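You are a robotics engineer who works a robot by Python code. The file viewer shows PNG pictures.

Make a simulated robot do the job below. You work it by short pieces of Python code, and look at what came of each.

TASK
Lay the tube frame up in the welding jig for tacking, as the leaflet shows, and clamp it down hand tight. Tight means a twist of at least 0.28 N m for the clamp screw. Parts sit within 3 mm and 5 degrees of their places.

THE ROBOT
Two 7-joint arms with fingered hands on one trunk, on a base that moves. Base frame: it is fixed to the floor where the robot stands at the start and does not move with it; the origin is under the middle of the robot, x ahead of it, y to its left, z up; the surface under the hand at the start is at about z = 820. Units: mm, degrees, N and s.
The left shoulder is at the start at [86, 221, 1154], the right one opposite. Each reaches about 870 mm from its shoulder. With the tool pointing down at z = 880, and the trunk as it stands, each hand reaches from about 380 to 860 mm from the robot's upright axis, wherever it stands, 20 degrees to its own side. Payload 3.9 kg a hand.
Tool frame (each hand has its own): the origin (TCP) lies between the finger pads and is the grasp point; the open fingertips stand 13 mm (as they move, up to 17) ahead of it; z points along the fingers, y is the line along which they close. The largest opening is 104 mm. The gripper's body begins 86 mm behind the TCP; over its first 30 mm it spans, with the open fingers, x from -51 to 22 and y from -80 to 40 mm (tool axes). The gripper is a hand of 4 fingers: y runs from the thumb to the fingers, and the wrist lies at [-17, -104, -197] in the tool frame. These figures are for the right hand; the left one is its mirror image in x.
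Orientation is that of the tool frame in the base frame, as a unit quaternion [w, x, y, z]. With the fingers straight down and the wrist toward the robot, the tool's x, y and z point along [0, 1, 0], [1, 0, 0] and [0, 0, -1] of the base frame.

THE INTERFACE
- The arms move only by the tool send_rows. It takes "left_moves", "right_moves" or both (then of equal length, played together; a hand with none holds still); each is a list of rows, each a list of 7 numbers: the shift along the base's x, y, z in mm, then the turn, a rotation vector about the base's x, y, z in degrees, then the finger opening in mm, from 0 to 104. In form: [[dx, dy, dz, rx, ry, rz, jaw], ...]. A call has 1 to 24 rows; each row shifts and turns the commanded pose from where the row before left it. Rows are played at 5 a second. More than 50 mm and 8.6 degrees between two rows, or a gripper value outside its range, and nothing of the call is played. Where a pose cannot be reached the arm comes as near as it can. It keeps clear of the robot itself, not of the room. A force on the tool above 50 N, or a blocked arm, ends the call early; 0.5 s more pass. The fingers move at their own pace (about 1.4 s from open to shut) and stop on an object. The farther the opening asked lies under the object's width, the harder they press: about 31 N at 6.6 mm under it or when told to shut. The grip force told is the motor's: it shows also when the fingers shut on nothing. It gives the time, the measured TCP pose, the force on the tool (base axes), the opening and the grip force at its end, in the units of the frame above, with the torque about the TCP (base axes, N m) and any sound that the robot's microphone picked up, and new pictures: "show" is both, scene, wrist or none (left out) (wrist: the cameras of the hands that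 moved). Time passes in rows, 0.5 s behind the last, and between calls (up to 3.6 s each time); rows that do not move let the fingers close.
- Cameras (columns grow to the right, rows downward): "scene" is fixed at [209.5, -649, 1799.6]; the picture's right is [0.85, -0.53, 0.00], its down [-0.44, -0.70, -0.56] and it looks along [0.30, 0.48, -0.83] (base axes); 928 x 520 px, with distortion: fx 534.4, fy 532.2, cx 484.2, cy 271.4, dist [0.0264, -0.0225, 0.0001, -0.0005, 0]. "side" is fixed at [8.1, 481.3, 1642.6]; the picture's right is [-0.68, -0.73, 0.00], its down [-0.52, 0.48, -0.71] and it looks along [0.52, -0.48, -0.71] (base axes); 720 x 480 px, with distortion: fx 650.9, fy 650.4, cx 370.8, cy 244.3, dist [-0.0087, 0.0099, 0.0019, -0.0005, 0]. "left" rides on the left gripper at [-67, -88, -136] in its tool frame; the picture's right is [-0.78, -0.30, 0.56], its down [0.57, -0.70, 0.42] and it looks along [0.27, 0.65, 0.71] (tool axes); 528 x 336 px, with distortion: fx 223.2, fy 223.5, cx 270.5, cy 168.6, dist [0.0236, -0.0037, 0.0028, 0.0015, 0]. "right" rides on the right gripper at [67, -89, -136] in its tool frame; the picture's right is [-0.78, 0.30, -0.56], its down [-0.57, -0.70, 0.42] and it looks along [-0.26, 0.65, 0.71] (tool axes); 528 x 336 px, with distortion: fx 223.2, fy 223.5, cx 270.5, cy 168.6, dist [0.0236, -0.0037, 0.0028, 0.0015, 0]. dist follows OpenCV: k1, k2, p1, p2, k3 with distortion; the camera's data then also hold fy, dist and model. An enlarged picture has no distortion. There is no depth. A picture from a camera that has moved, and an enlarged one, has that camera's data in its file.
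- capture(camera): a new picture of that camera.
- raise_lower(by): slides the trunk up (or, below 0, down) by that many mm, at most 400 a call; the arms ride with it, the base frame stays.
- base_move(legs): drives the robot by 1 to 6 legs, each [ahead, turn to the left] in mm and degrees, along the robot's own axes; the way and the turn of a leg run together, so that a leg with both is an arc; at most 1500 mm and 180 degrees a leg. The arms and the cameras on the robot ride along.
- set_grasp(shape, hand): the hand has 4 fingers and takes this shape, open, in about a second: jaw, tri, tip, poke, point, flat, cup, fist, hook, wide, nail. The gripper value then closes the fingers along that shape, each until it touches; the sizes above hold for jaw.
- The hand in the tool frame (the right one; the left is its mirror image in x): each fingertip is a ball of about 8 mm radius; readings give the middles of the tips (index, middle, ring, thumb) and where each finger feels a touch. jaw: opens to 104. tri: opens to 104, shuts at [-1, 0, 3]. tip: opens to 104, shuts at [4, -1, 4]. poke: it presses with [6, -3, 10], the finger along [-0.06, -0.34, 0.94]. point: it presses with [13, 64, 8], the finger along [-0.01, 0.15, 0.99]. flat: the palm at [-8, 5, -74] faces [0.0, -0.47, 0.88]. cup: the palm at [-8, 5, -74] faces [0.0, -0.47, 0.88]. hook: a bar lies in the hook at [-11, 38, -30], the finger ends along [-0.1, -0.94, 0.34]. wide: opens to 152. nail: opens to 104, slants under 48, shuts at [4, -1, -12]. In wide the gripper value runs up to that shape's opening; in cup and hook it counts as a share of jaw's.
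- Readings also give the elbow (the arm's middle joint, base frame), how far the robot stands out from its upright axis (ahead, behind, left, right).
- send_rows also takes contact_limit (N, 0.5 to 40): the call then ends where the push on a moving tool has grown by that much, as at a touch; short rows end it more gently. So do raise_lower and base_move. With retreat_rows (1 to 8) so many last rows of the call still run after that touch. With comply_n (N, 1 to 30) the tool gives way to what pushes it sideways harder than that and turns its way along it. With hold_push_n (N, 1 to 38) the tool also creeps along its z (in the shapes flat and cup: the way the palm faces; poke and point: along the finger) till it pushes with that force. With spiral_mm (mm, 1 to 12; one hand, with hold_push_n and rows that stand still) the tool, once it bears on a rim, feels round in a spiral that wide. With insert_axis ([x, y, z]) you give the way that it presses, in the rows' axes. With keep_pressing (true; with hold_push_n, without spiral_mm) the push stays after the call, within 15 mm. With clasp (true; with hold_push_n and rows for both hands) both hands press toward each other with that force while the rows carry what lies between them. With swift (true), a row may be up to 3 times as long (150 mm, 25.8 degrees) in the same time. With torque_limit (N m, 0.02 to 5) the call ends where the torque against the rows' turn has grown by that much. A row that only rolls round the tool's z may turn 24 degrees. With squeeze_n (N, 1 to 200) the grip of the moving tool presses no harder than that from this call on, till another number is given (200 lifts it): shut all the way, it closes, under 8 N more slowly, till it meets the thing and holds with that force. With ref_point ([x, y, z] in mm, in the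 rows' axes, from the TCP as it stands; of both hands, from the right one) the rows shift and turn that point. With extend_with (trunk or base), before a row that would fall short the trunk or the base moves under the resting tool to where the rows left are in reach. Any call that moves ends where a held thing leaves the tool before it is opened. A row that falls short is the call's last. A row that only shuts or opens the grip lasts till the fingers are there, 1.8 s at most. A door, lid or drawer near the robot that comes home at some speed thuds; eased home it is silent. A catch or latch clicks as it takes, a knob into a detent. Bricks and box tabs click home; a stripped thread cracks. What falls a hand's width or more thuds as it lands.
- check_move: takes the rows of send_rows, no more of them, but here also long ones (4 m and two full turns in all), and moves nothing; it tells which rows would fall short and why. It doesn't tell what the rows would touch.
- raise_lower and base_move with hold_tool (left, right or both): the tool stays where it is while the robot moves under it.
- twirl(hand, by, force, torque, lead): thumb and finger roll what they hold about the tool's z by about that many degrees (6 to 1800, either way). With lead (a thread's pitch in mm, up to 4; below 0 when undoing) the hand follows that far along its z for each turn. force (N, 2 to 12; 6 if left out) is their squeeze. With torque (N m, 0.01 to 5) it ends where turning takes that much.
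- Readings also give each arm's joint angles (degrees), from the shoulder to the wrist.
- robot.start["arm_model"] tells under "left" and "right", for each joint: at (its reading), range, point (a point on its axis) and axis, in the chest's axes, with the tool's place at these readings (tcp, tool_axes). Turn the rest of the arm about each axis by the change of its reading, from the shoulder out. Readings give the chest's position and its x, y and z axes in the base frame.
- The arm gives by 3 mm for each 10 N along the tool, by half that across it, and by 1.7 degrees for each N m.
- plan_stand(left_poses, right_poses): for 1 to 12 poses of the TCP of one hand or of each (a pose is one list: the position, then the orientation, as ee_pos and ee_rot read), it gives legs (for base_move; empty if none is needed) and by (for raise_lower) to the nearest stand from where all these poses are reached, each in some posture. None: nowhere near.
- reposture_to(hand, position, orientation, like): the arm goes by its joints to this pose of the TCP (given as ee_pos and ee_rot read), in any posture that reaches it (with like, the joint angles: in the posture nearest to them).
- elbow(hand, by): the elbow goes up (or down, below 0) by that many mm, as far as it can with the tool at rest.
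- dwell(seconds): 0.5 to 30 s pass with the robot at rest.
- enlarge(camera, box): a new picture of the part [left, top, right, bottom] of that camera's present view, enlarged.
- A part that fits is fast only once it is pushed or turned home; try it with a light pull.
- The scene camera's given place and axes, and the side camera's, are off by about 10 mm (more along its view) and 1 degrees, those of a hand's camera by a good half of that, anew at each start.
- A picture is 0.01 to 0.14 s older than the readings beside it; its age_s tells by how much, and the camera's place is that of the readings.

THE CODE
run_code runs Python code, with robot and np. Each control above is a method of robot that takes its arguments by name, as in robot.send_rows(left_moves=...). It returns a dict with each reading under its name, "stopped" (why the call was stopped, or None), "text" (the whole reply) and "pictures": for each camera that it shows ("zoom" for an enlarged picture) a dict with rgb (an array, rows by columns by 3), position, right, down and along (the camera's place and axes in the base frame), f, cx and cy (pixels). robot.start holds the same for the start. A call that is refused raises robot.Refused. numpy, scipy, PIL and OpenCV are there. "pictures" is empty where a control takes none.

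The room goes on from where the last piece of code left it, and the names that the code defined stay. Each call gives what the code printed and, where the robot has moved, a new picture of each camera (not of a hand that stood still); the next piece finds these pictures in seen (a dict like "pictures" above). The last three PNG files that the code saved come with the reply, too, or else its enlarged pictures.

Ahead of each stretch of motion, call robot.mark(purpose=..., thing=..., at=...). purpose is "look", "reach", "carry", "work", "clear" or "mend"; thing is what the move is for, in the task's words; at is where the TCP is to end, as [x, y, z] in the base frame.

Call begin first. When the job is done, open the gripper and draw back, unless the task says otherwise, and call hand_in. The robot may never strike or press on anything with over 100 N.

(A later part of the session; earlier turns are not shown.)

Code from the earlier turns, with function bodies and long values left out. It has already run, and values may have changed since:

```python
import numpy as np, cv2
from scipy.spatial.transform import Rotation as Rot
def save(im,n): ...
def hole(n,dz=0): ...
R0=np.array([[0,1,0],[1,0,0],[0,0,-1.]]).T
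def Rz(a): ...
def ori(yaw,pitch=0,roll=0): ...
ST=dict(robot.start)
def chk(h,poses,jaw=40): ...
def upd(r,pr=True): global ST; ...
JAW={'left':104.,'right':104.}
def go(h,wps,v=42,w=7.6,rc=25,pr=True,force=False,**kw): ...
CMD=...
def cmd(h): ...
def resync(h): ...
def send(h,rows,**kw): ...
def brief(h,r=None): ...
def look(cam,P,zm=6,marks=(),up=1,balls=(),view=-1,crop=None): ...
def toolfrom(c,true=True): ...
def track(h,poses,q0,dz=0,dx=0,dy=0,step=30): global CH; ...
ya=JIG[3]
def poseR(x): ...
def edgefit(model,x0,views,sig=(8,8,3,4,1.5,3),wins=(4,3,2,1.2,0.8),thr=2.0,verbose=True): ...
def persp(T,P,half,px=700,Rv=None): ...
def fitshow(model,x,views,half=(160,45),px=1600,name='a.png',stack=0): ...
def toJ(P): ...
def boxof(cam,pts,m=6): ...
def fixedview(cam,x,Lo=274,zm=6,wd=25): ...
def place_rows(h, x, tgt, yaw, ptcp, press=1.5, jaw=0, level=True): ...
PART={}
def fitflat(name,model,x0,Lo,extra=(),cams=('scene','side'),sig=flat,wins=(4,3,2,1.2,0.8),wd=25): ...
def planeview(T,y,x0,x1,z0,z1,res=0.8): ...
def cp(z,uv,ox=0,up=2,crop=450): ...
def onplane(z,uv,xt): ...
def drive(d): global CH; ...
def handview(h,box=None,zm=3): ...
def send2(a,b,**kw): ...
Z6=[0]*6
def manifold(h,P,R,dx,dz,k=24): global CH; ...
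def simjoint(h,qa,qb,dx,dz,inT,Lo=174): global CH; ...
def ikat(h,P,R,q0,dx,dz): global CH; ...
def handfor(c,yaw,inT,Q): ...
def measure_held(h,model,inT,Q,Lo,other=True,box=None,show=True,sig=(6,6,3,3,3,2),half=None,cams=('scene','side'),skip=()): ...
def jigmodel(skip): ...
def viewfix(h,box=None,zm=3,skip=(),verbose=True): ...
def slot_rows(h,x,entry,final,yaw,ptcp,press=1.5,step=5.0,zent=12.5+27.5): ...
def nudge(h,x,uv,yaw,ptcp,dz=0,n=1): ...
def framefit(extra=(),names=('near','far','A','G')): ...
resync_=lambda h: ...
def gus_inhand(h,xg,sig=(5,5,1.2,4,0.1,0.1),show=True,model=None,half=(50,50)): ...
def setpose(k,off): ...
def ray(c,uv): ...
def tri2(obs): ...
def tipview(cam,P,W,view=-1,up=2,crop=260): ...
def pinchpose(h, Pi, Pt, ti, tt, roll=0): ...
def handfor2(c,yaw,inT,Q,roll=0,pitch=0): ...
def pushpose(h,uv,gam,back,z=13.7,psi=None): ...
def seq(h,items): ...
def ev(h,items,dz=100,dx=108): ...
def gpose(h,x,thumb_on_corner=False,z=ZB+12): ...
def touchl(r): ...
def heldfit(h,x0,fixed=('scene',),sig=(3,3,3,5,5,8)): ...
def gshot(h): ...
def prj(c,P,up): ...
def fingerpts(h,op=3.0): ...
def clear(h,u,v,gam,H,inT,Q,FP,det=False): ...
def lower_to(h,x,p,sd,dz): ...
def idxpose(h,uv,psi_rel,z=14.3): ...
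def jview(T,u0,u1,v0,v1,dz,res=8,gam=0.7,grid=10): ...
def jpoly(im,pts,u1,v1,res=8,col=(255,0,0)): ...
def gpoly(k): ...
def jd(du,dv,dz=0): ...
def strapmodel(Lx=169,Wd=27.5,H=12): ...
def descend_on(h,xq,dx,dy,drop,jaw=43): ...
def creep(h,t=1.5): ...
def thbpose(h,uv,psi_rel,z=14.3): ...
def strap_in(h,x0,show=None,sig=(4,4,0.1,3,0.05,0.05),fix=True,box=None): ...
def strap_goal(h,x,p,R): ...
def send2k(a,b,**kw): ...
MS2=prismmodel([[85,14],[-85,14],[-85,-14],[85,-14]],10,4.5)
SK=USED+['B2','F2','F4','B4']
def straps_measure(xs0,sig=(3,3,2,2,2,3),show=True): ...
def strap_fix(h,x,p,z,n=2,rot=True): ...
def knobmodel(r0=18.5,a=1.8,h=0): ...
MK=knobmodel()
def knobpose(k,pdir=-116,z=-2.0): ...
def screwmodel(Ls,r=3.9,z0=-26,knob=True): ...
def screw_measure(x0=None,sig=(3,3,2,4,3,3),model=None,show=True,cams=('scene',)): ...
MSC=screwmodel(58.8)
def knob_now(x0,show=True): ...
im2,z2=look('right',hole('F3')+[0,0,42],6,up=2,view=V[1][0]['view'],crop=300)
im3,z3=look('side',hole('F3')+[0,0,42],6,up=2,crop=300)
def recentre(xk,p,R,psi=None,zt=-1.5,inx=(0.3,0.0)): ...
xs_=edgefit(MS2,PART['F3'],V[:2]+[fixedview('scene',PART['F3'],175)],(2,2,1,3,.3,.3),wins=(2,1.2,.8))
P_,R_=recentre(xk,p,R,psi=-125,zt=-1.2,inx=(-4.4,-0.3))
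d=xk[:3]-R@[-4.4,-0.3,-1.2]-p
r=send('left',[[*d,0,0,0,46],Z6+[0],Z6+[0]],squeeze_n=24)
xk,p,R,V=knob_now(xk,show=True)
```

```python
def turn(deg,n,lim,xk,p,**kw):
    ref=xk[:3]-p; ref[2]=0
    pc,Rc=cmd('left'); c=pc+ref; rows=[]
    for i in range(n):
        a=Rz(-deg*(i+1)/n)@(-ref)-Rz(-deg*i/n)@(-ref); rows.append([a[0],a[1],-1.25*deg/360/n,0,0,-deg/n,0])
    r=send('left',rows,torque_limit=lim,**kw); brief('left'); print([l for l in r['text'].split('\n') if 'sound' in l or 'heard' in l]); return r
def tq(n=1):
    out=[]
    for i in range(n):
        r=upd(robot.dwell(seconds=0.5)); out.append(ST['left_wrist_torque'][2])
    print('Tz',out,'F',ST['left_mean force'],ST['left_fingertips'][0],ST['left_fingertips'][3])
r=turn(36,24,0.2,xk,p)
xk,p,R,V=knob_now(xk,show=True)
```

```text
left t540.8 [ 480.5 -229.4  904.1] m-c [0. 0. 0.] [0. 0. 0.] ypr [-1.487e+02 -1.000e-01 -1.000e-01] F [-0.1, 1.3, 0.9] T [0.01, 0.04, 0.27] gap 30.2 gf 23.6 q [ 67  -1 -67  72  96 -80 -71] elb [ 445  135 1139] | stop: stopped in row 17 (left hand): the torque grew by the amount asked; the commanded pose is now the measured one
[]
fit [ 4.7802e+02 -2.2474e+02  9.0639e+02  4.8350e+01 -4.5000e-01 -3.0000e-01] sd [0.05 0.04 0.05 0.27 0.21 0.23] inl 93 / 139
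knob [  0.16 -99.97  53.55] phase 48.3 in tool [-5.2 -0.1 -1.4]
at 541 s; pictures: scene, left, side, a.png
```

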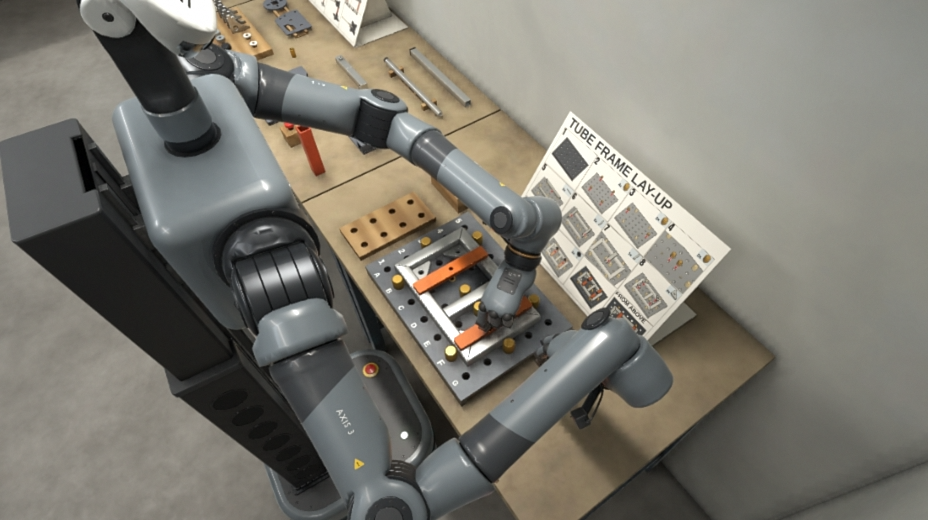

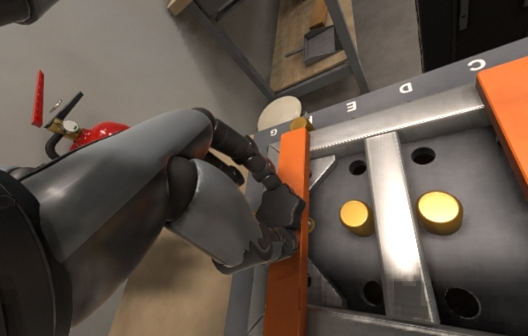

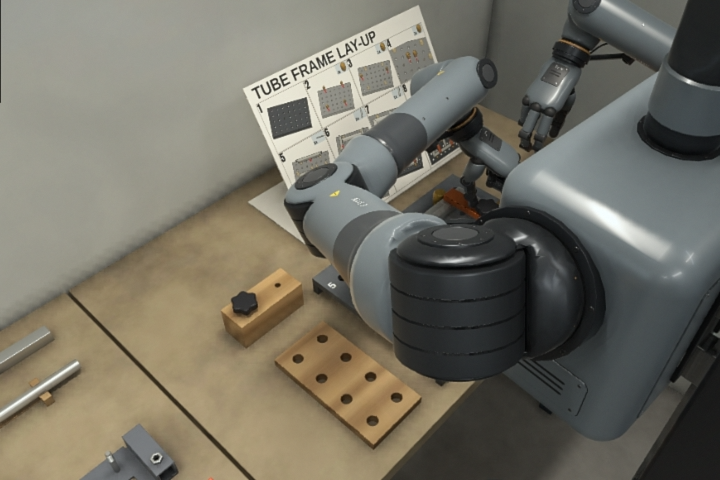

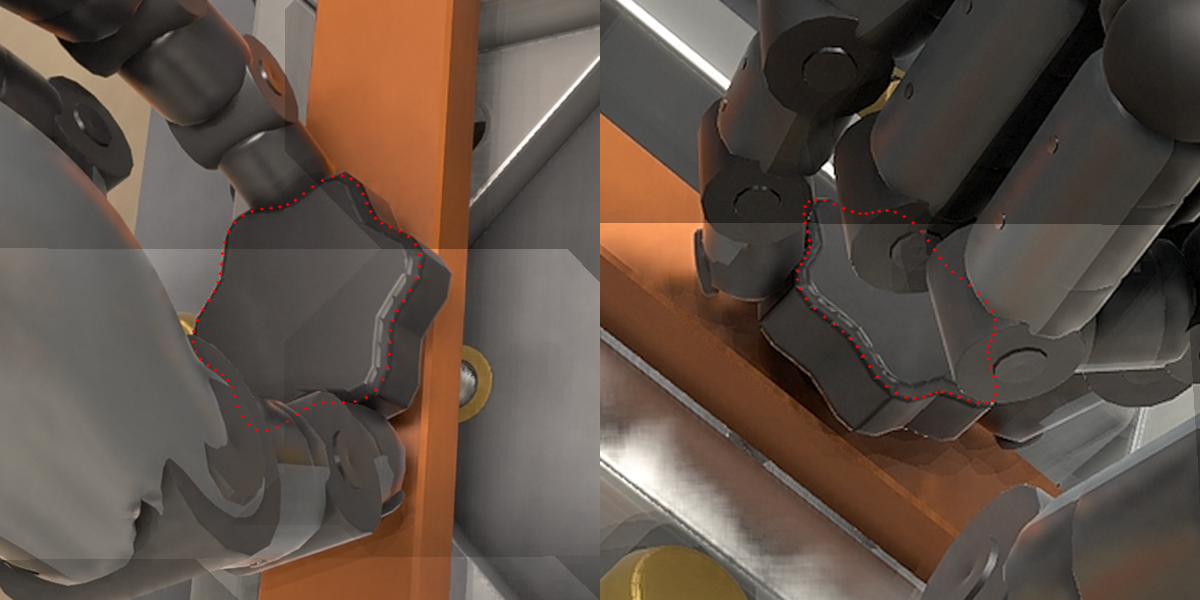

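```python
r=turn(24,16,0.15,xk,p); tq(3)
xk,p,R,V=knob_now(xk,show=True)
xs_=edgefit(MS2,PART['F3'],V[:2]+[fixedview('scene',PART['F3'],175)],(2,2,1,3,.3,.3),wins=(2,1.2,.8)); print(np.round(toJ(xs_),2),xs_[3]-ya)
```

```text
left t543.8 [ 478.8 -230.9  904.7] m-c [0. 0. 0.] [0. 0. 0.] ypr [-158.1   -0.2   -0.3] F [-1.5, -1.8, 1.2] T [-0.03, 0.06, 0.25] gap 28.7 gf 24.5 q [ 76  -3 -74  64 109 -79 -82] elb [ 452  113 1175] | stop: stopped in row 8 (left hand): the torque grew by the amount asked; the commanded pose is now the measured one
[]
Tz [0.21, 0.21, 0.11] F [-0.86, -3.18, 0.51] [-9.2, 22.1, 4.2] [3.2, -24.0, 2.6]
fit [ 4.7792e+02 -2.2473e+02  9.0643e+02  4.0470e+01 -6.0000e-02  3.9000e-01] sd [0.04 0.04 0.05 0.25 0.19 0.22] inl 113 / 138
knob [ 5.000e-02 -9.994e+01  5.358e+01] phase 40.5 in tool [-6.8 -0.5 -1.4]
fit [ 4.7749e+02 -2.2518e+02  8.8399e+02  3.8100e+00 -6.0000e-02  3.4000e-01] sd [0.03 0.02 0.03 0.02 0.03 0.1 ] inl 329 / 378
[  -0.41 -100.36   31.14] -0.5729778174275135
at 545 s; pictures: scene, left, side, a.png
```

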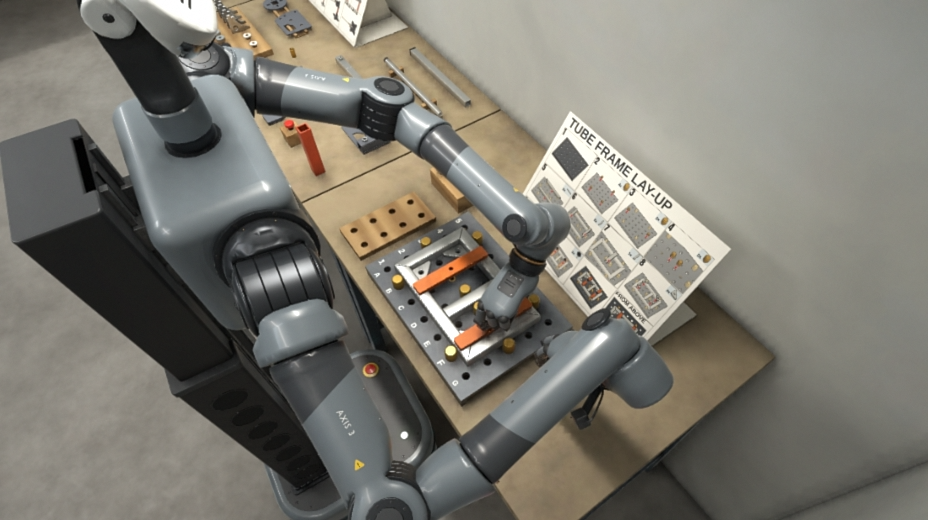

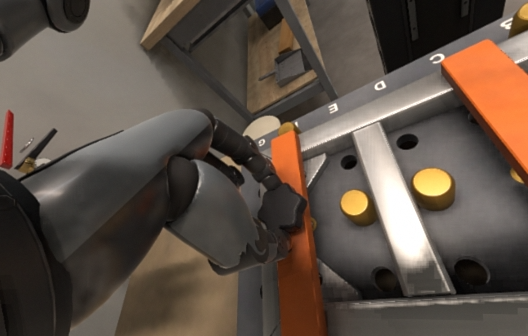

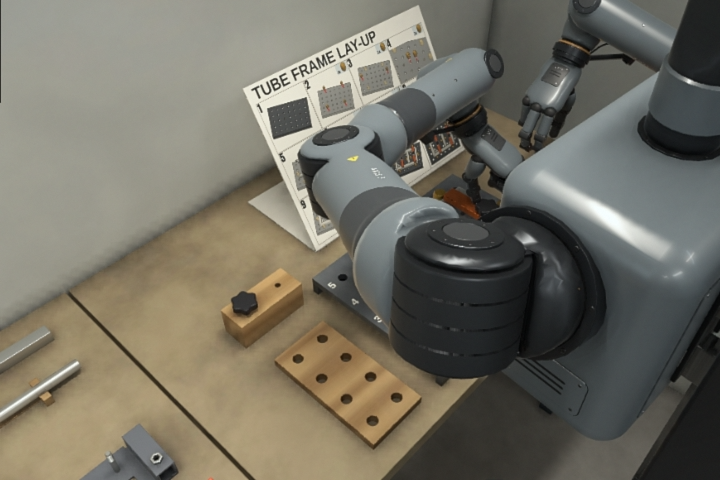

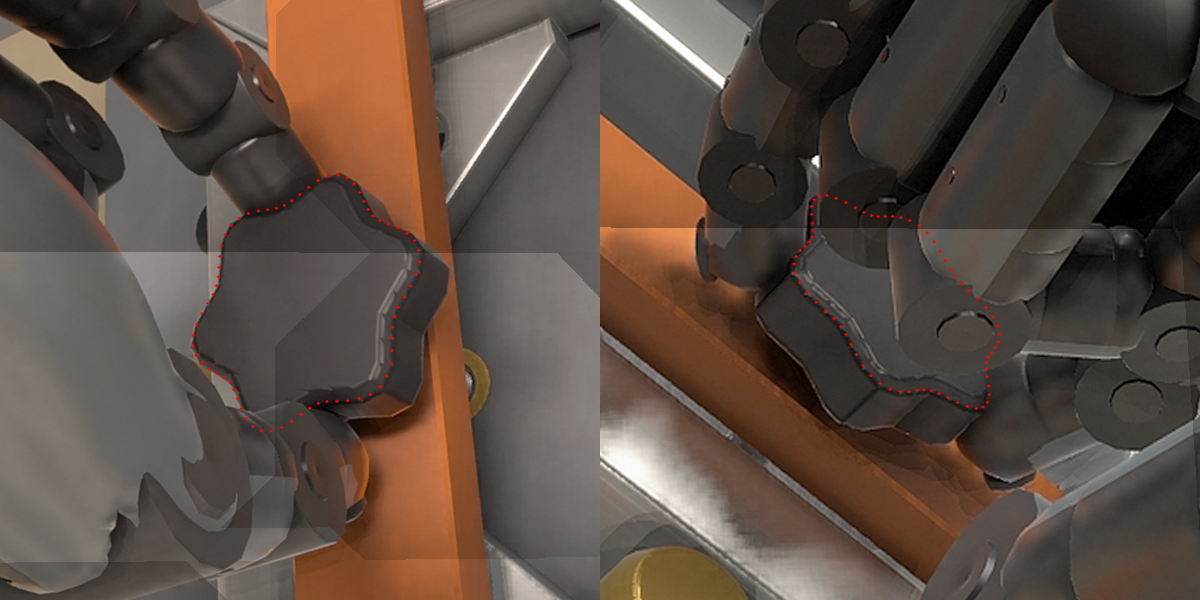

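```python
def regrip_turn(xk,p,R,psi,target,deg=30,n=15,sq=26,opened=False):
    if not opened:
        send('left',[Z6+[50]]); xk,p,R,V=knob_now(xk,show=False)
    P_,R_=recentre(xk,p,R,psi=psi,zt=-1.2,inx=(-4.0,-0.3)); go('left',[(P_,R_,48)],pr=False)
    xk,p,R,V=knob_now(xk,show=False); ph0=xk[3]
    d=xk[:3]-R@[-4.0,-0.3,-1.2]-p
    r=send('left',[[*d,0,0,0,0],Z6+[0]],squeeze_n=sq); brief('left'); Ta=ST['left_wrist_torque'][2]
    p=p+d; r=upd(robot.dwell(seconds=0.5)); T0=(Ta+ST['left_wrist_torque'][2])/2; print('T0',Ta,ST['left_wrist_torque'][2])
    r=turn(deg,n,round(target-T0,3),xk,p); st=r['stopped']
    xk,p,R,V=knob_now(xk,show=True); print('knob turned',round((ph0-xk[3])%60,1))
    return xk,p,R,V,st
xk,p,R,V,st=regrip_turn(xk,p,R,-152,0.42)
```

```text
fit [ 4.7788e+02 -2.2466e+02  9.0651e+02  4.1070e+01  4.0000e-02  4.2000e-01] sd [0.04 0.04 0.05 0.23 0.17 0.19] inl 122 / 151
knob [ 2.000e-02 -9.987e+01  5.366e+01] phase 41.1 in tool [-5.7  0.4 -1.6]
fit [ 4.7840e+02 -2.2445e+02  9.0734e+02  4.1910e+01  3.2000e-01  7.1000e-01] sd [0.05 0.05 0.05 0.29 0.21 0.25] inl 96 / 139
knob [  0.56 -99.71  54.49] phase 41.9 in tool [-3.1 -1.9 -1.1]
left t548.8 [ 480.3 -228.5  906.7] m-c [0.5 1.  1.6] [ 0.1 -0.1 -0.2] ypr [-151.8    0.2    0. ] F [-1.4, -1.2, 0.3] T [-0.01, -0.01, 0.03] gap 36.1 gf 26.7 q [ 75   0 -74  70 107 -75 -75] elb [ 460  133 1171] | stop: None
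T0 0.03 0.17
left t551.7 [ 479.6 -229.6  906.2] m-c [0. 0. 0.] [0. 0. 0.] ypr [-1.595e+02 -1.000e-01  3.000e-01] F [-2.4, 0.5, 0.2] T [0.01, 0.0, 0.45] gap 29.2 gf 25.7 q [ 80  -3 -78  64 114 -77 -85] elb [ 456  109 1190] | stop: stopped in row 6 (left hand): the torque grew by the amount asked; the commanded pose is now the measured one
[]
fit [ 4.7788e+02 -2.2468e+02  9.0625e+02  3.7770e+01  1.2000e-01 -3.4000e-01] sd [0.04 0.04 0.05 0.29 0.2  0.21] inl 103 / 139
knob [ 2.000e-02 -9.989e+01  5.340e+01] phase 37.8 in tool [-5.   0.6 -0.7]
knob turned 4.1
at 552 s; pictures: scene, side, a.png
```

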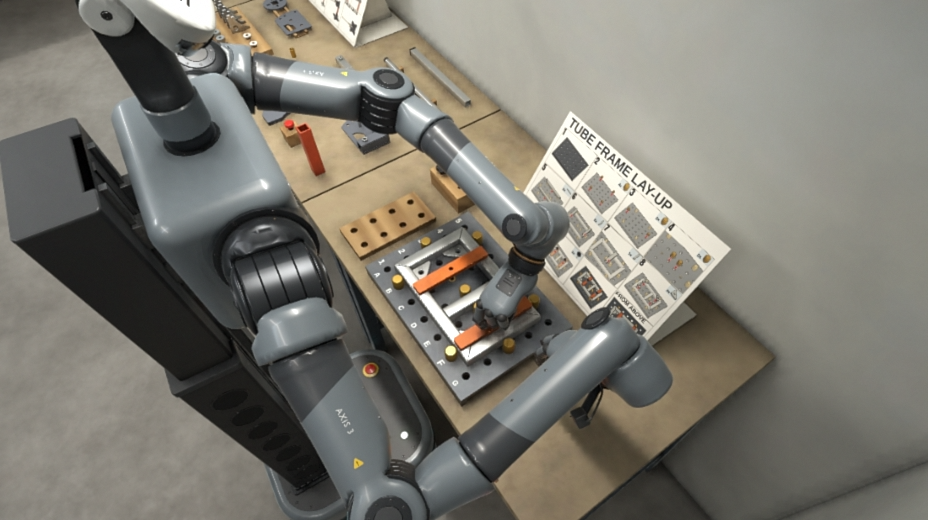

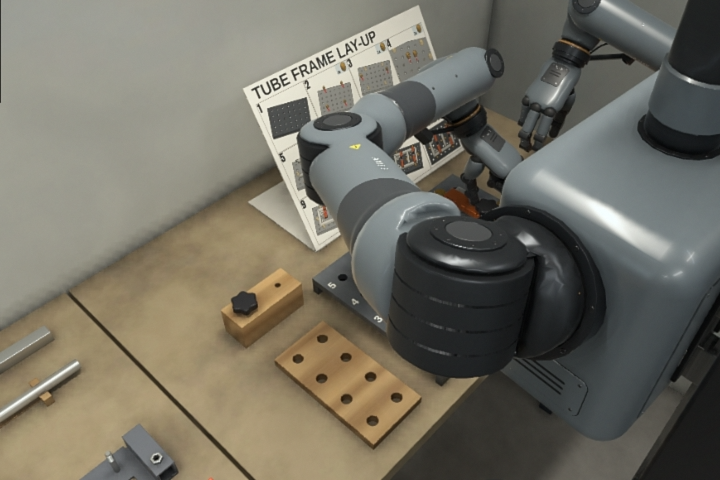

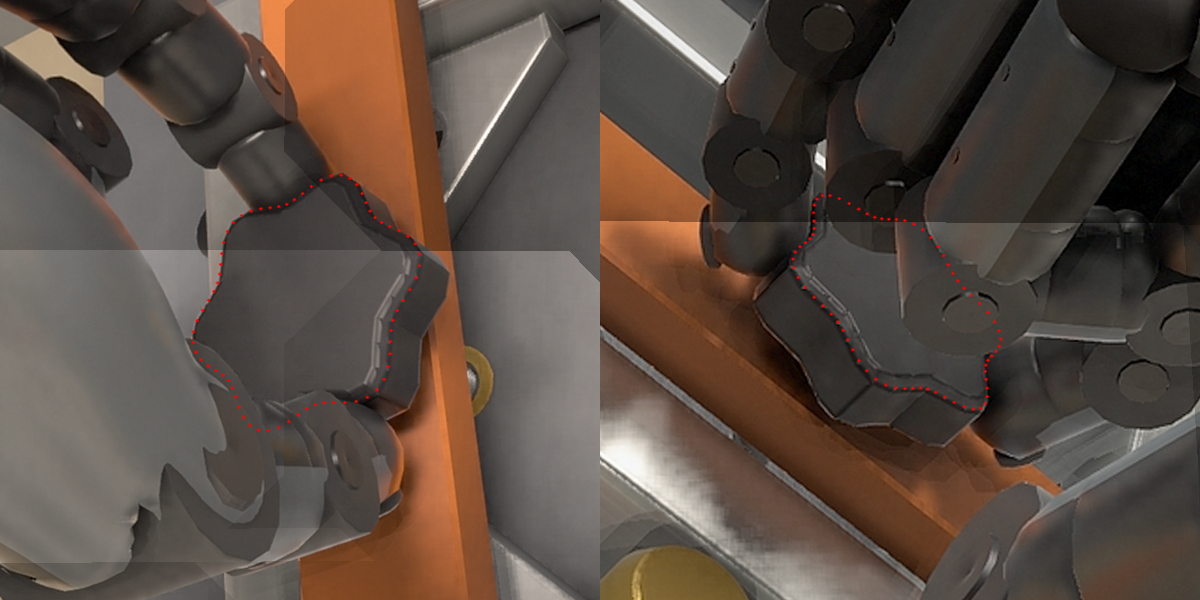

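```python
print([l for l in ST['text'].split('\n') if not l.startswith(('left_','right_','chest'))])
KF=xk.copy()
robot.mark(purpose='clear',thing='clamp screw at F3',at=[float(v) for v in CMD['left'][0]+[0,0,40]])
r=send('left',[Z6+[54]]); brief('left')
xk,p,R,V=knob_now(xk,show=False); KF=xk.copy()
k1=np.r_[596.8,192.4,889.3,95,0,0]; Rk=ori(-100); Pk=k1[:3]-Rk@[0.5,0.5,-1.5]
robot.mark(purpose='reach',thing='second clamp screw',at=[float(v) for v in Pk])
p0,Rc=cmd('left')
r=go('left',[(p0+[0,0,32],Rc,56),(p0+[12,40,42],Rz(8)@Rc,66),(Pk+[-12,-35,55],Rk,96),(Pk+[0,0,40],Rk,104)])
r=upd(robot.set_grasp(shape='tri',hand='left')); JAW['left']=104.
TL,_=viewfix('left',box=[150,0,528,336],zm=4,skip=SK+['C3','F3']); p,R=toolfrom(TL[0]); print(p-CMD['left'][0])
Vk=fixedview('scene',k1,60,wd=35)
k1=edgefit(MK,k1,[TL,Vk],(3,3,0.5,4,1,1),wins=(3,2,1.2,.8)); fitshow(MK,k1,[TL,Vk],(40,40),600,stack=1)
PC=hole('C3')+[0,0,57]
print(chk('left',[(PC+[0,0,50],ori(-80)),(PC,ori(-50)),(PC,ori(-110)),(PC,ori(-170)),(PC,ori(-230))],50)['text'][:300])
for l in track('left',[cmd('left'),(PC+[0,0,50],ori(-80)),(PC,ori(-50)),(PC,ori(-110)),(PC,ori(-170)),(PC,ori(-230)),(PC,ori(-260))],ST['left_joint angles'],dz=100,dx=108): print(l)
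```

```text
['time_s: 551.7', "left joints allow a turn about the tool's z of: [10.0, -60.0]", 'trunk travel left (down, up): [-700.0, 240.0]', 'robot x, y, heading: [108.3, -0.1, -0.1]', 'stands out: [531.0, 235.0, 300.0, 557.0]', 'stopped in row 6 (left hand): the torque grew by the amount asked; the commanded pose is now the measured one']
left t553.2 [ 479.8 -230.1  906.1] m-c [ 0.2 -0.5 -0.1] [ 0.1 -0.1 -0.9] ypr [-160.5    0.     0.3] F [0.0, -0.7, -0.7] T [-0.01, 0.04, 0.02] gap 55.5 gf 0.0 q [ 80  -3 -77  63 114 -78 -86] elb [ 455  108 1187] | stop: None
fit [ 4.7789e+02 -2.2469e+02  9.0635e+02  3.8140e+01  3.7000e-01  1.0000e-02] sd [0.04 0.04 0.05 0.24 0.18 0.21] inl 118 / 154
knob [ 2.000e-02 -9.991e+01  5.350e+01] phase 38.1 in tool [-5.4  0.8 -0.8]
left t556.3 [596.9 193.8 929.3] m-c [0.5 0.8 1.5] [-0.2  0.1 -0.9] ypr [-1.009e+02 -2.000e-01 -1.000e-01] F [-0.3, -0.3, 0.4] T [-0.01, 0.02, -0.02] gap 95.8 gf 0.0 q [ 64  76 -76 107 124 -56 -72] elb [ 356  461 1259] | stop: None
view left 6 holes; corr [-0.8 -0.4  0. ] rms 0.03
[0.09924947 0.58416854 0.72233965]
fit [ 5.9639e+02  1.9243e+02  8.8943e+02  9.3930e+01 -2.0000e-02  1.1400e+00] sd [0.04 0.04 0.06 0.25 0.23 0.24] inl 107 / 130
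every row is in reach
left fingertips at the last pose, as now bent (base frame): [[439.0, -22.0, 907.0], [420.0, -35.0, 906.0], [447.0, -99.0, 963.0], [504.0, -121.0, 909.0]]
[ 54  75 -64 109 117 -60 -68] e0 m35 w99 elb[ 345  468 1232]
[ 46  43 -67 134  51 -62  15] e0 m10 w9 elb[ 397  373 1112]
[ 27  32 -69 131  14 -75  38] e0 m13 w10 elb[ 325  343 1023]
[ 45  38 -65 122  74 -64 -28] e0 m22 w13 elb[ 401  350 1096]
[ 71  25 -77  99 111 -82 -88] e0 m33 w25 elb[ 474  257 1180]
[  94    9  -96   90  119  -93 -137] e0 m22 w22 elb[ 480  145 1266]
[  98    6  -99   97  108  -96 -155] e0 m17 w19 elb[ 475  127 1278]
at 560 s; pictures: scene, left, side, a.png
```

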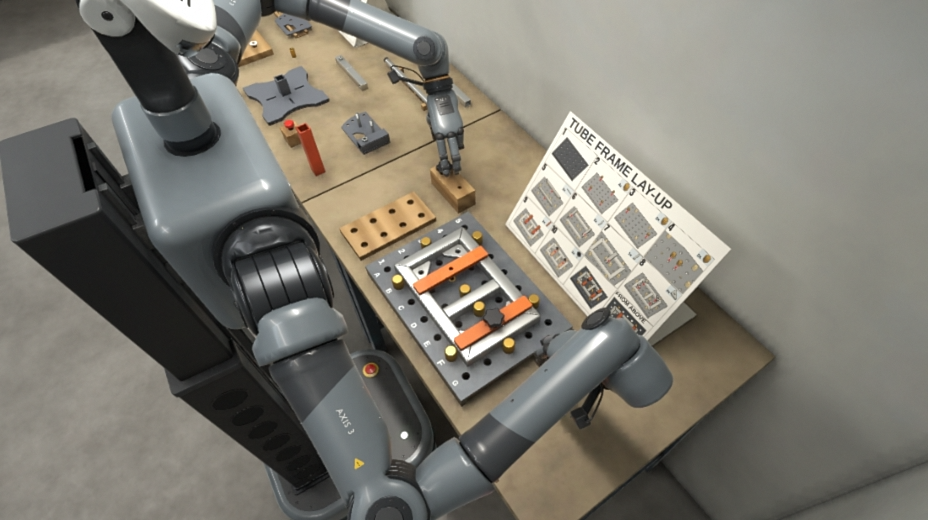

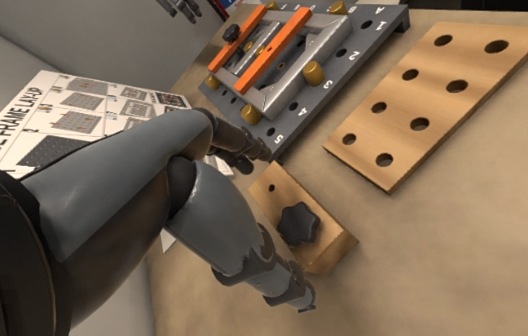

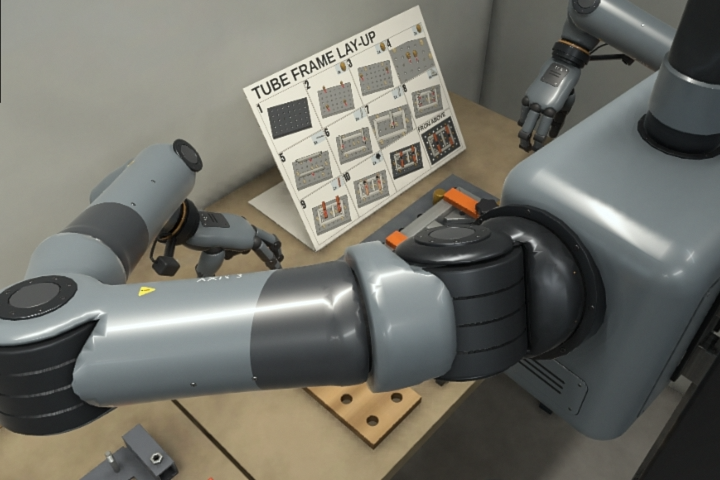

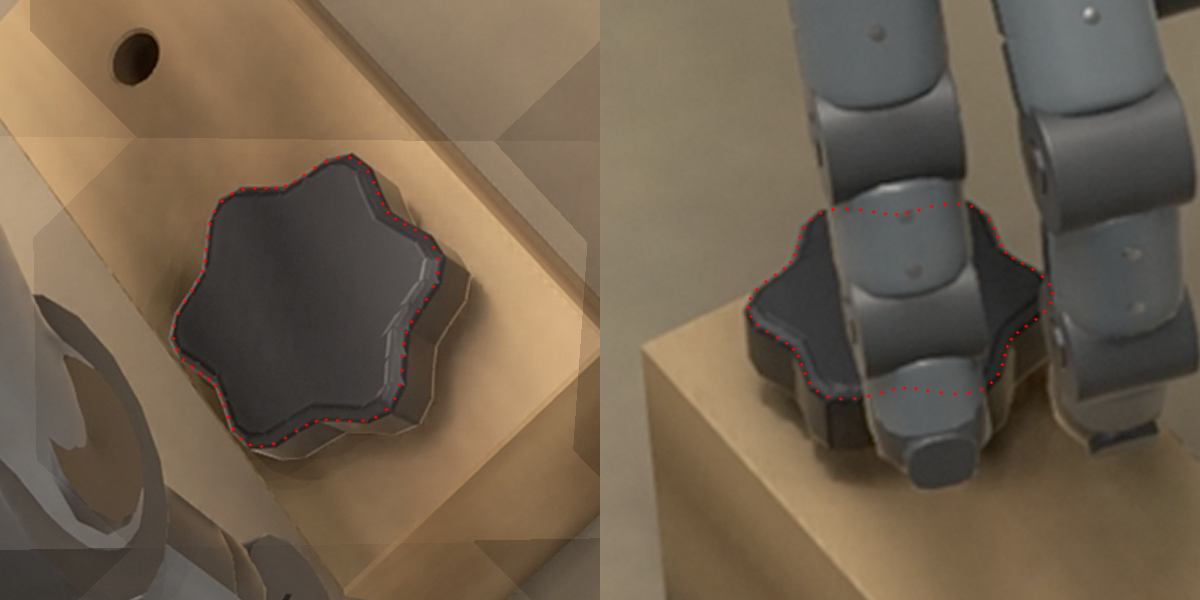

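```python
Rk=ori(-116); Pk=k1[:3]-Rk@[0.7,0.5,-1.5]; off=p-CMD['left'][0]; Rcor=Rk@R.T@CMD['left'][1]
r=go('left',[(Pk-off+[0,0,20],Rcor,58)],pr=False)
r=send('left',[[0,0,-9,0,0,0,54],[0,0,-7,0,0,0,54],[0,0,-4,0,0,0,54]],contact_limit=3); brief('left'); print(touchl(r),ST['left_fingertips'])
TL,_=viewfix('left',box=[150,0,528,336],zm=4,skip=SK+['C3','F3']); p,R=toolfrom(TL[0])
k1b=edgefit(MK,k1,[TL],(2,2,0.2,3,1,1),wins=(2,1.2,.8)); fitshow(MK,k1b,[TL],(45,45),600,stack=1); print('in tool',np.round(R.T@(k1b[:3]-p),1))
```

```text
left t564.6 [596.7 193.2 886.7] m-c [ 0.8  0.6 -0.5] [ 0.1  0.1 -1. ] ypr [-1.161e+02  1.000e-01 -0.000e+00] F [-0.6, -0.2, 0.2] T [0.04, -0.01, 0.05] gap 54.1 gf 0.1 q [ 63  68 -78  98 123 -64 -87] elb [ 383  439 1232] | stop: None
[] [[-9.9, 33.3, 3.4], [10.1, 35.2, 4.2], [30.5, -6.9, -54.0], [0.7, -36.4, 2.5]]
view left 4 holes; corr [ 0.3 -0.7  0.2]
fit [ 5.9624e+02  1.9240e+02  8.8944e+02  9.3820e+01 -2.5000e-01  7.6000e-01] sd [0.06 0.16 0.19 0.35 0.25 0.39] inl 55 / 60
in tool [ 0.6  0.5 -3. ]
at 565 s; pictures: scene, left, side, a.png
```

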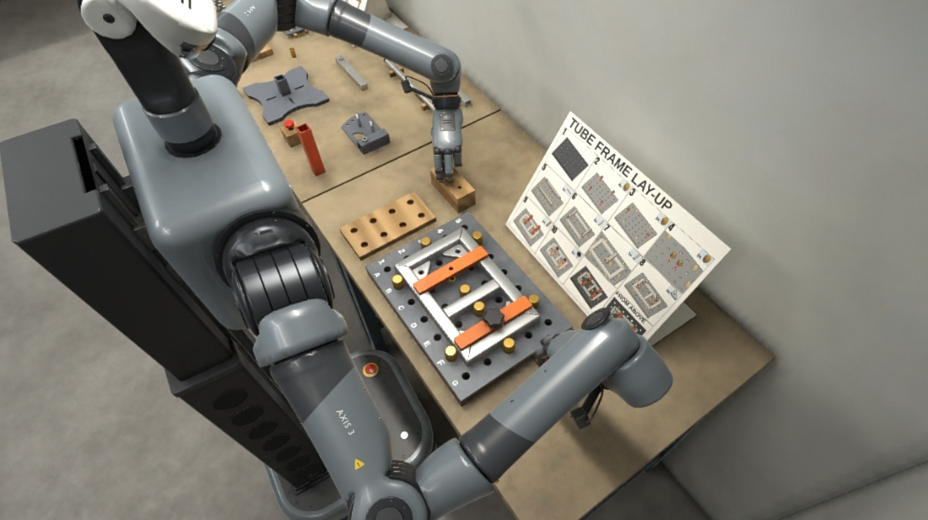

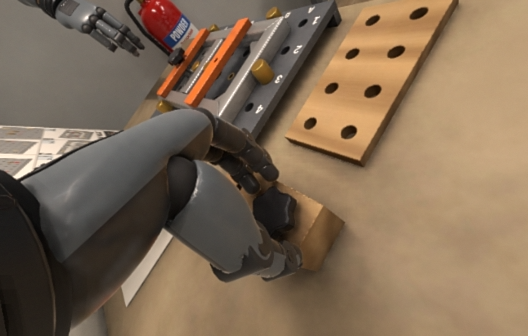

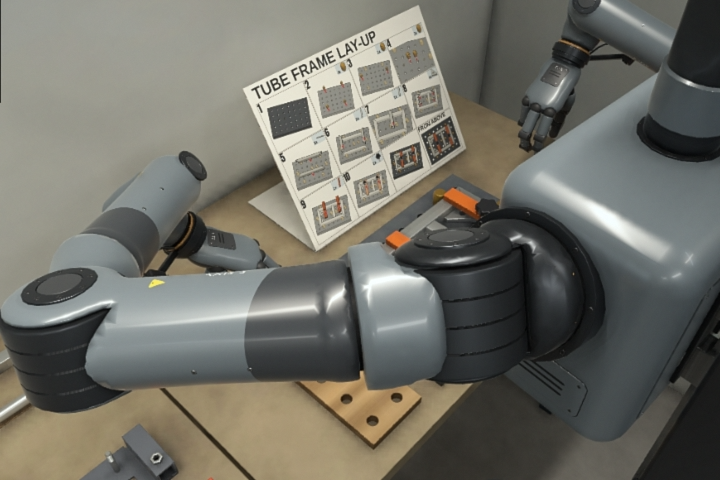

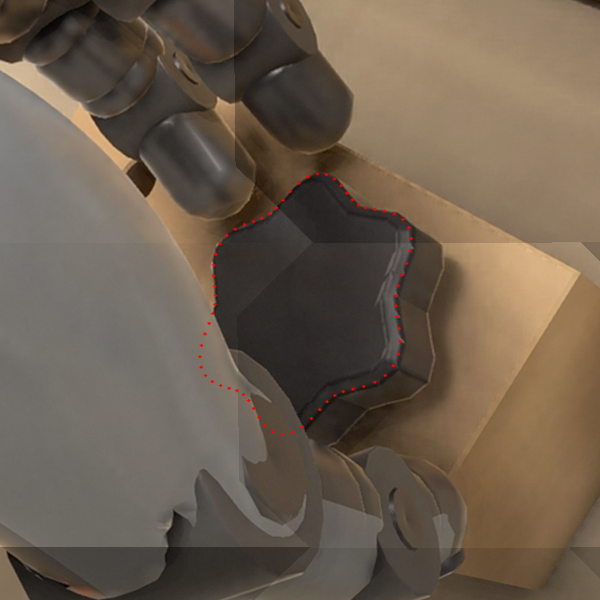

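```python
r=send('left',[[0,0,1.2,0,0,0,46],Z6+[0],Z6+[0]],squeeze_n=10); brief('left'); print(ST['left_fingertips'],touchl(r))
robot.mark(purpose='carry',thing='second clamp screw to C3',at=[float(v) for v in hole('C3')+[0,0,57]])
r=send('left',[[0,0,6,0,0,0,0],[0,0,14,0,0,0,0],[0,0,18,0,0,0,0],[0,0,18,0,0,0,0],[0,0,16,0,0,0,0]]); brief('left'); print(ST['left_fingertips'],touchl(r))
TL,_=viewfix('left',box=[150,0,528,336],zm=4,skip=SK+['C3','F3']); p,R=toolfrom(TL[0])
x0=np.r_[p+R@[0.6,0.5,-1.8],k1b[3],0,0]; Vs=fixedview('scene',x0-[0,0,30,0,0,0],60,wd=30)
kh=edgefit(MSC,x0,[TL,Vs],(3,3,2,6,4,4),wins=(3,2,1.2,.8)); inK=R.T@(kh[:3]-p); QK=R.T@poseR(kh); print(inK, 'axis in tool',QK[:,2])
fitshow(MSC,kh,[TL,Vs],(70,70),600,stack=1)
```

```text
left t566.7 [596.1 193.5 887.3] m-c [ 0.2  0.9 -1.1] [ 0.1  0.1 -0.9] ypr [-1.16e+02  1.00e-01 -0.00e+00] F [0.0, 0.1, 0.3] T [0.0, -0.01, 0.0] gap 32.4 gf 9.9 q [ 63  68 -78  99 123 -64 -87] elb [ 380  439 1231] | stop: None
[[-9.1, 23.0, 4.1], [11.2, 23.7, 3.2], [30.2, -6.7, -60.9], [0.1, -25.1, 3.1]] ['left_touch: [[-7.1, 17.7, 4.0], [10.6, 17.8, 4.4], -, [1.7, -20.1, 3.3]]']
left t568.2 [595.1 194.  960.3] m-c [-0.8  1.4 -0.1] [ 0.2  0.  -0.9] ypr [-1.16e+02  2.00e-01  1.00e-01] F [1.3, -0.3, -0.5] T [0.03, 0.01, 0.02] gap 32.4 gf 9.9 q [ 67  73 -73 104 126 -69 -82] elb [ 365  454 1261] | stop: None
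[[-9.1, 23.0, 4.1], [11.2, 23.7, 3.2], [30.0, -5.0, -63.8], [0.1, -25.1, 3.1]] ['left_touch: [[-7.1, 17.9, 3.9], [9.8, 17.6, 4.1], -, [2.7, -20.0, 2.4]]']
view left 5 holes; corr [-0.3 -0.4  0.1]
fit [ 5.9642e+02  1.9177e+02  9.6218e+02  9.2510e+01 -6.4000e-01 -9.5000e-01] sd [0.05 0.06 0.07 0.37 0.09 0.08] inl 139 / 169
[ 2.08520233  1.46631995 -2.16553167] axis in tool [-0.01002573  0.01294133 -0.99986599]
at 568 s; pictures: scene, left, side, a.png
```

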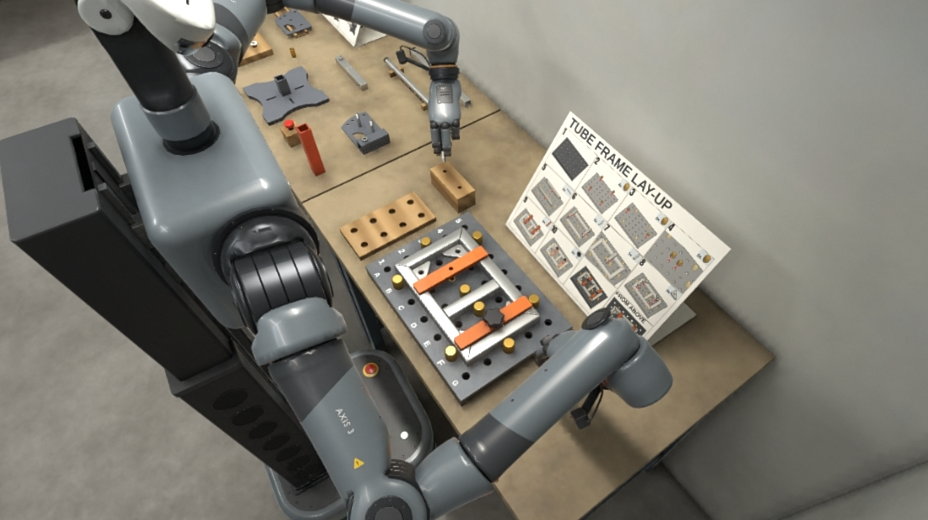

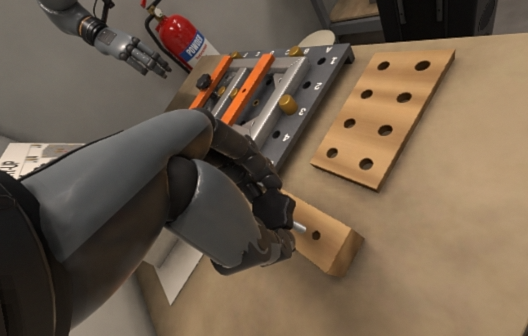

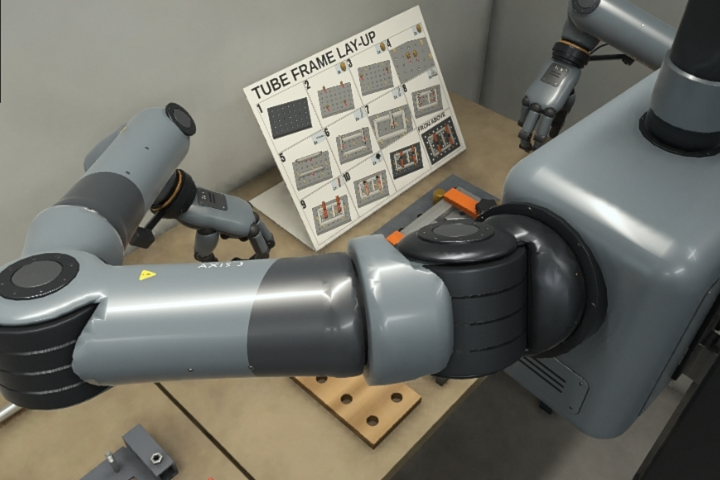

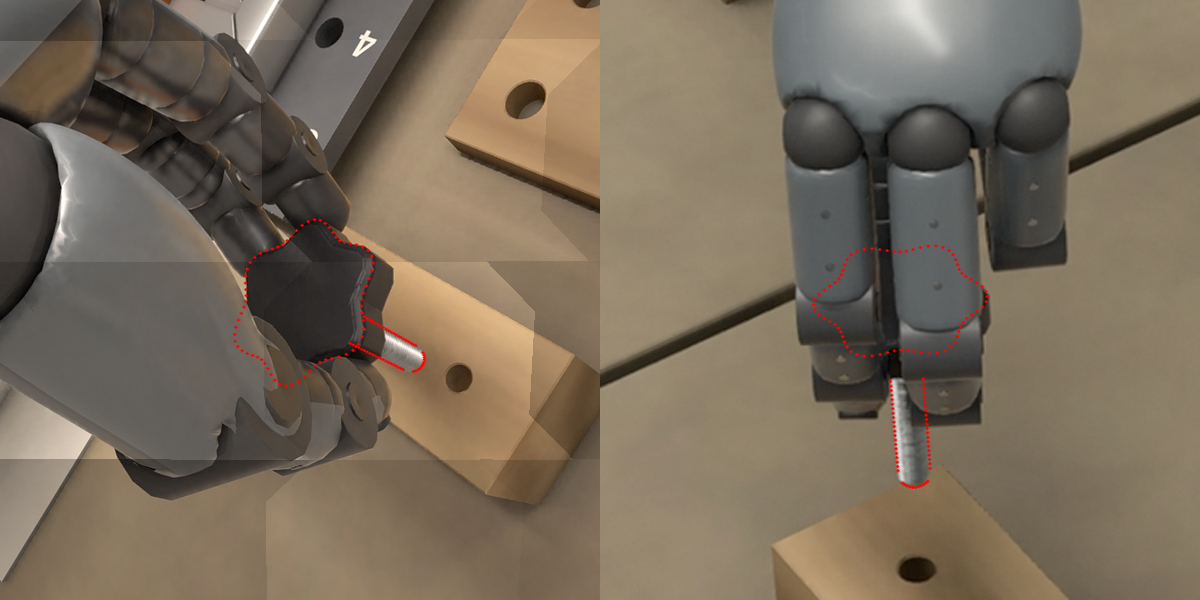

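```python
PF,RF=handfor(hole('C3')+[0,0,37+59+5],kh[3]+36,inK,QK); p0,Rc=cmd('left')
r=go('left',[(p0+[-25,-45,12],Rz(6)@Rc,0),(PF+[10,25,14],RF,0),(PF,RF,0)],v=38)
x,tip,p,R,V=screw_measure()
xs_=edgefit(MS2,PART['C3'],V,(2,2,0.05,2,.05,.05),wins=(2,1.2,.8)); print(np.round(toJ(xs_),2))
```

```text
left t570.6 [463.  -76.  951.8] m-c [-1.1 -1.8  0.1] [-0.   0.3 -0.7] ypr [-80.7  -0.7  -0.9] F [0.3, 0.3, -0.5] T [0.01, 0.0, 0.0] gap 32.3 gf 9.6 q [ 69  52 -88 135  52 -43  27] elb [ 435  378 1207] | stop: None
view left 7 holes; corr [-0.3 -0.3 -0.1]
view right 6 holes; corr [1.4 1.  0. ]
fit [ 4.6464e+02 -7.5650e+01  9.5236e+02  1.2816e+02 -2.9000e-01 -1.0000e-02] sd [0.04 0.05 0.05 0.26 0.07 0.06] inl 220 / 286
knob [-1.8  49.71 99.51] tip [-1.96 49.97 40.01] in tool [ 2.1  1.4 -1.8] true-cmd [-1.7 -0.5 -1.1]
fit [ 4.6657e+02 -7.4390e+01  8.8407e+02  4.1300e+00 -1.0000e-02  8.0000e-02] sd [0.03 0.02 0.02 0.02 0.02 0.04] inl 406 / 506
[ 0.22 50.83 31.22]
at 571 s; pictures: scene, left, side, a.png
```

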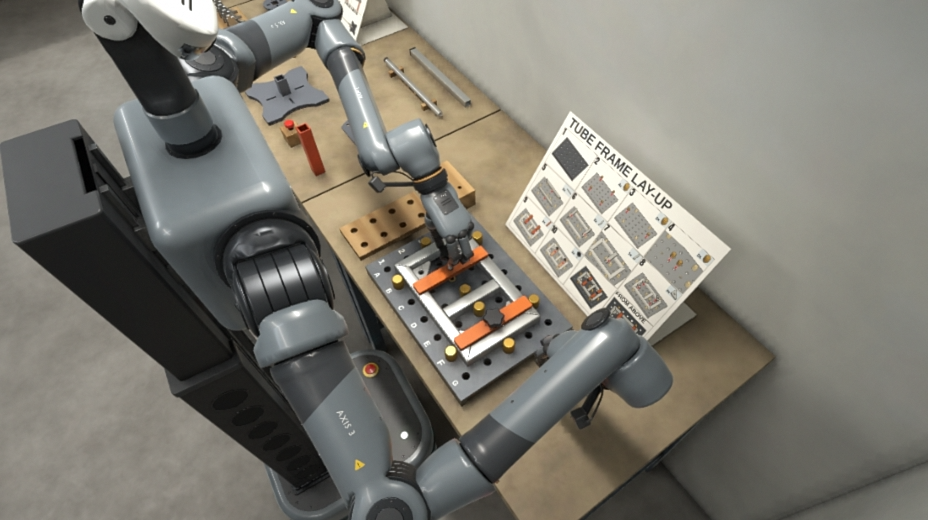

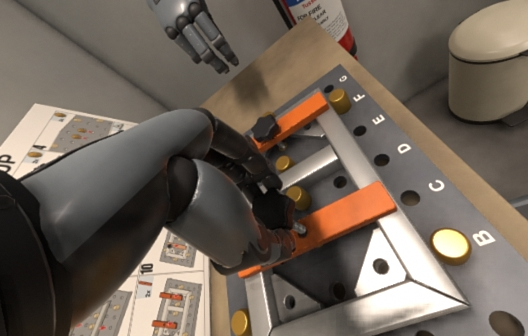

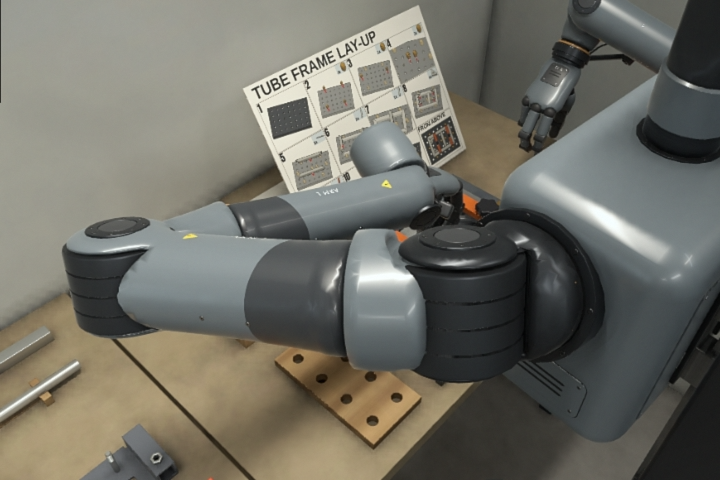

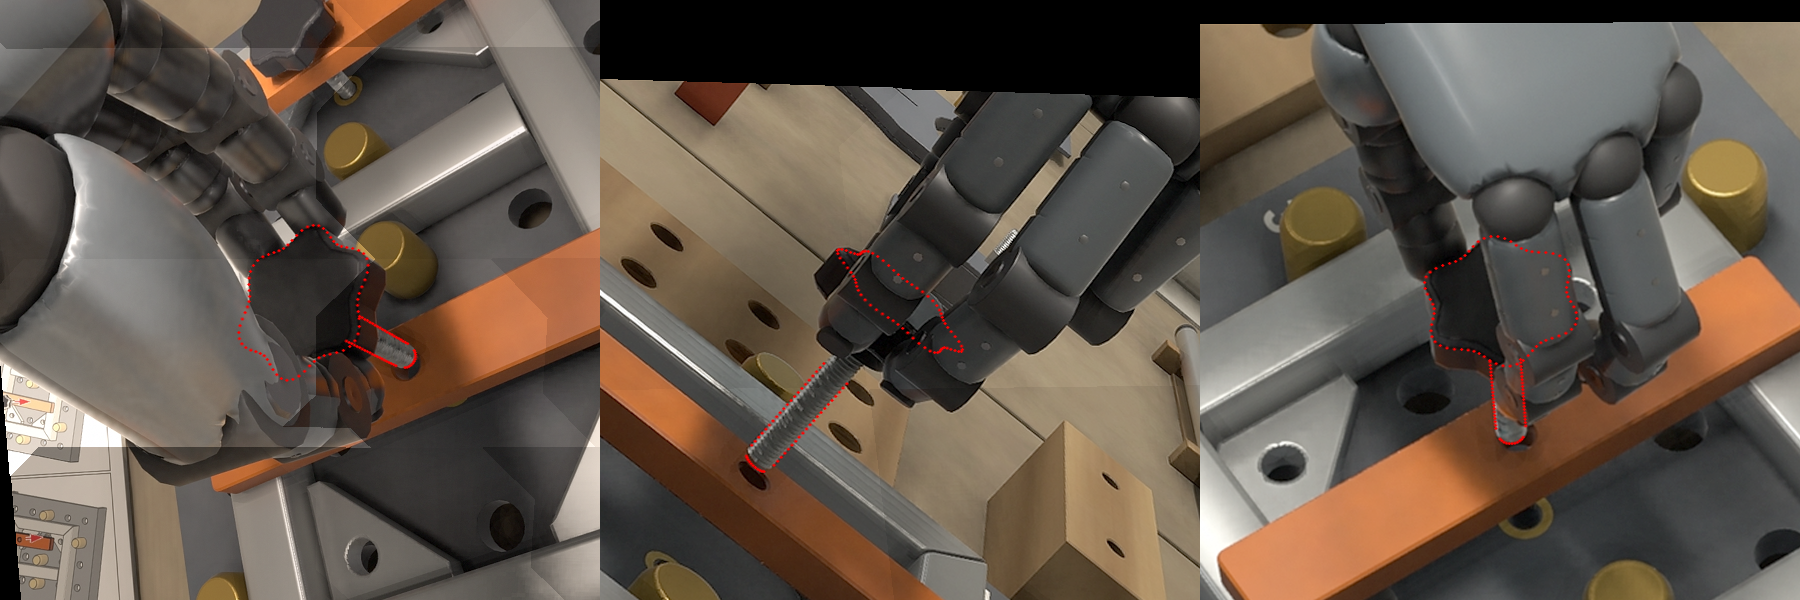

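```python
r=send('left',[jd(2.0,0.7,-1.5)+[0,0,0,0]]); brief('left')
x,tip,p,R,V=screw_measure(show=False); e=np.array([0.2,50.7])-toJ(tip)[:2]; print(e)
if np.linalg.norm(e)<1.4:
    r=send('left',[jd(e[0],e[1],-1.5)+[0,0,0,0],[0,0,-3,0,0,0,0],[0,0,-6,0,0,0,0],jd(-0.1,-0.3,-10)+[0,0,0,0],jd(-0.1,-0.3,-10)+[0,0,0,0]],contact_limit=3); brief('left')
    x,tip,p,R,V=screw_measure()
    xs_=edgefit(MS2,PART['C3'],V,(2,2,0.05,2,.05,.05),wins=(2,1.2,.8)); print(np.round(toJ(xs_),2))
```

```text
left t571.3 [467.2 -73.9 949.2] m-c [ 1.2 -0.6 -1. ] [-0.   0.3 -0.8] ypr [-80.8  -0.7  -0.9] F [-0.3, -0.3, -0.6] T [0.01, 0.01, 0.02] gap 32.3 gf 10.0 q [ 69  52 -88 134  52 -42  27] elb [ 437  380 1211] | stop: None
view left 7 holes; corr [ 0.1 -0.1  0.2]
view right 7 holes; corr [1.4 1.1 0. ]
fit [ 4.6787e+02 -7.4720e+01  9.5101e+02  1.2881e+02 -3.2000e-01 -1.1000e-01] sd [0.04 0.05 0.05 0.26 0.07 0.06] inl 220 / 285
knob [ 1.49 50.39 98.16] tip [ 1.39 50.73 38.67] in tool [ 2.1  1.6 -1.7] true-cmd [-0.5 -0.2 -0.9]
[-1.19439535 -0.02690944]
left t573.1 [464.4 -73.3 918.7] m-c [-0.3  0.8 -1. ] [-0.   0.3 -0.8] ypr [-80.8  -0.7  -0.9] F [0.4, 0.0, 0.4] T [0.0, -0.01, 0.03] gap 31.3 gf 9.9 q [ 65  50 -90 132  47 -41  26] elb [ 433  379 1190] | stop: None
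view left 7 holes; corr [ 0.6  0.8 -0.1]
view right 8 holes; corr [1.5 1.1 0.1]
fit [465.56 -73.58 919.99 128.13   1.49   1.  ] sd [0.04 0.05 0.05 0.26 0.09 0.08] inl 164 / 228
knob [-0.72 51.7  67.14] tip [-0.73 49.84  7.67] in tool [ 1.8  0.4 -1.6] true-cmd [-1.   0.6 -1.3]
fit [ 4.6656e+02 -7.4350e+01  8.8401e+02  4.1300e+00 -1.0000e-02  9.0000e-02] sd [0.03 0.02 0.02 0.03 0.02 0.04] inl 330 / 426
[ 0.21 50.86 31.16]
at 573 s; pictures: scene, left, side, a.png
```

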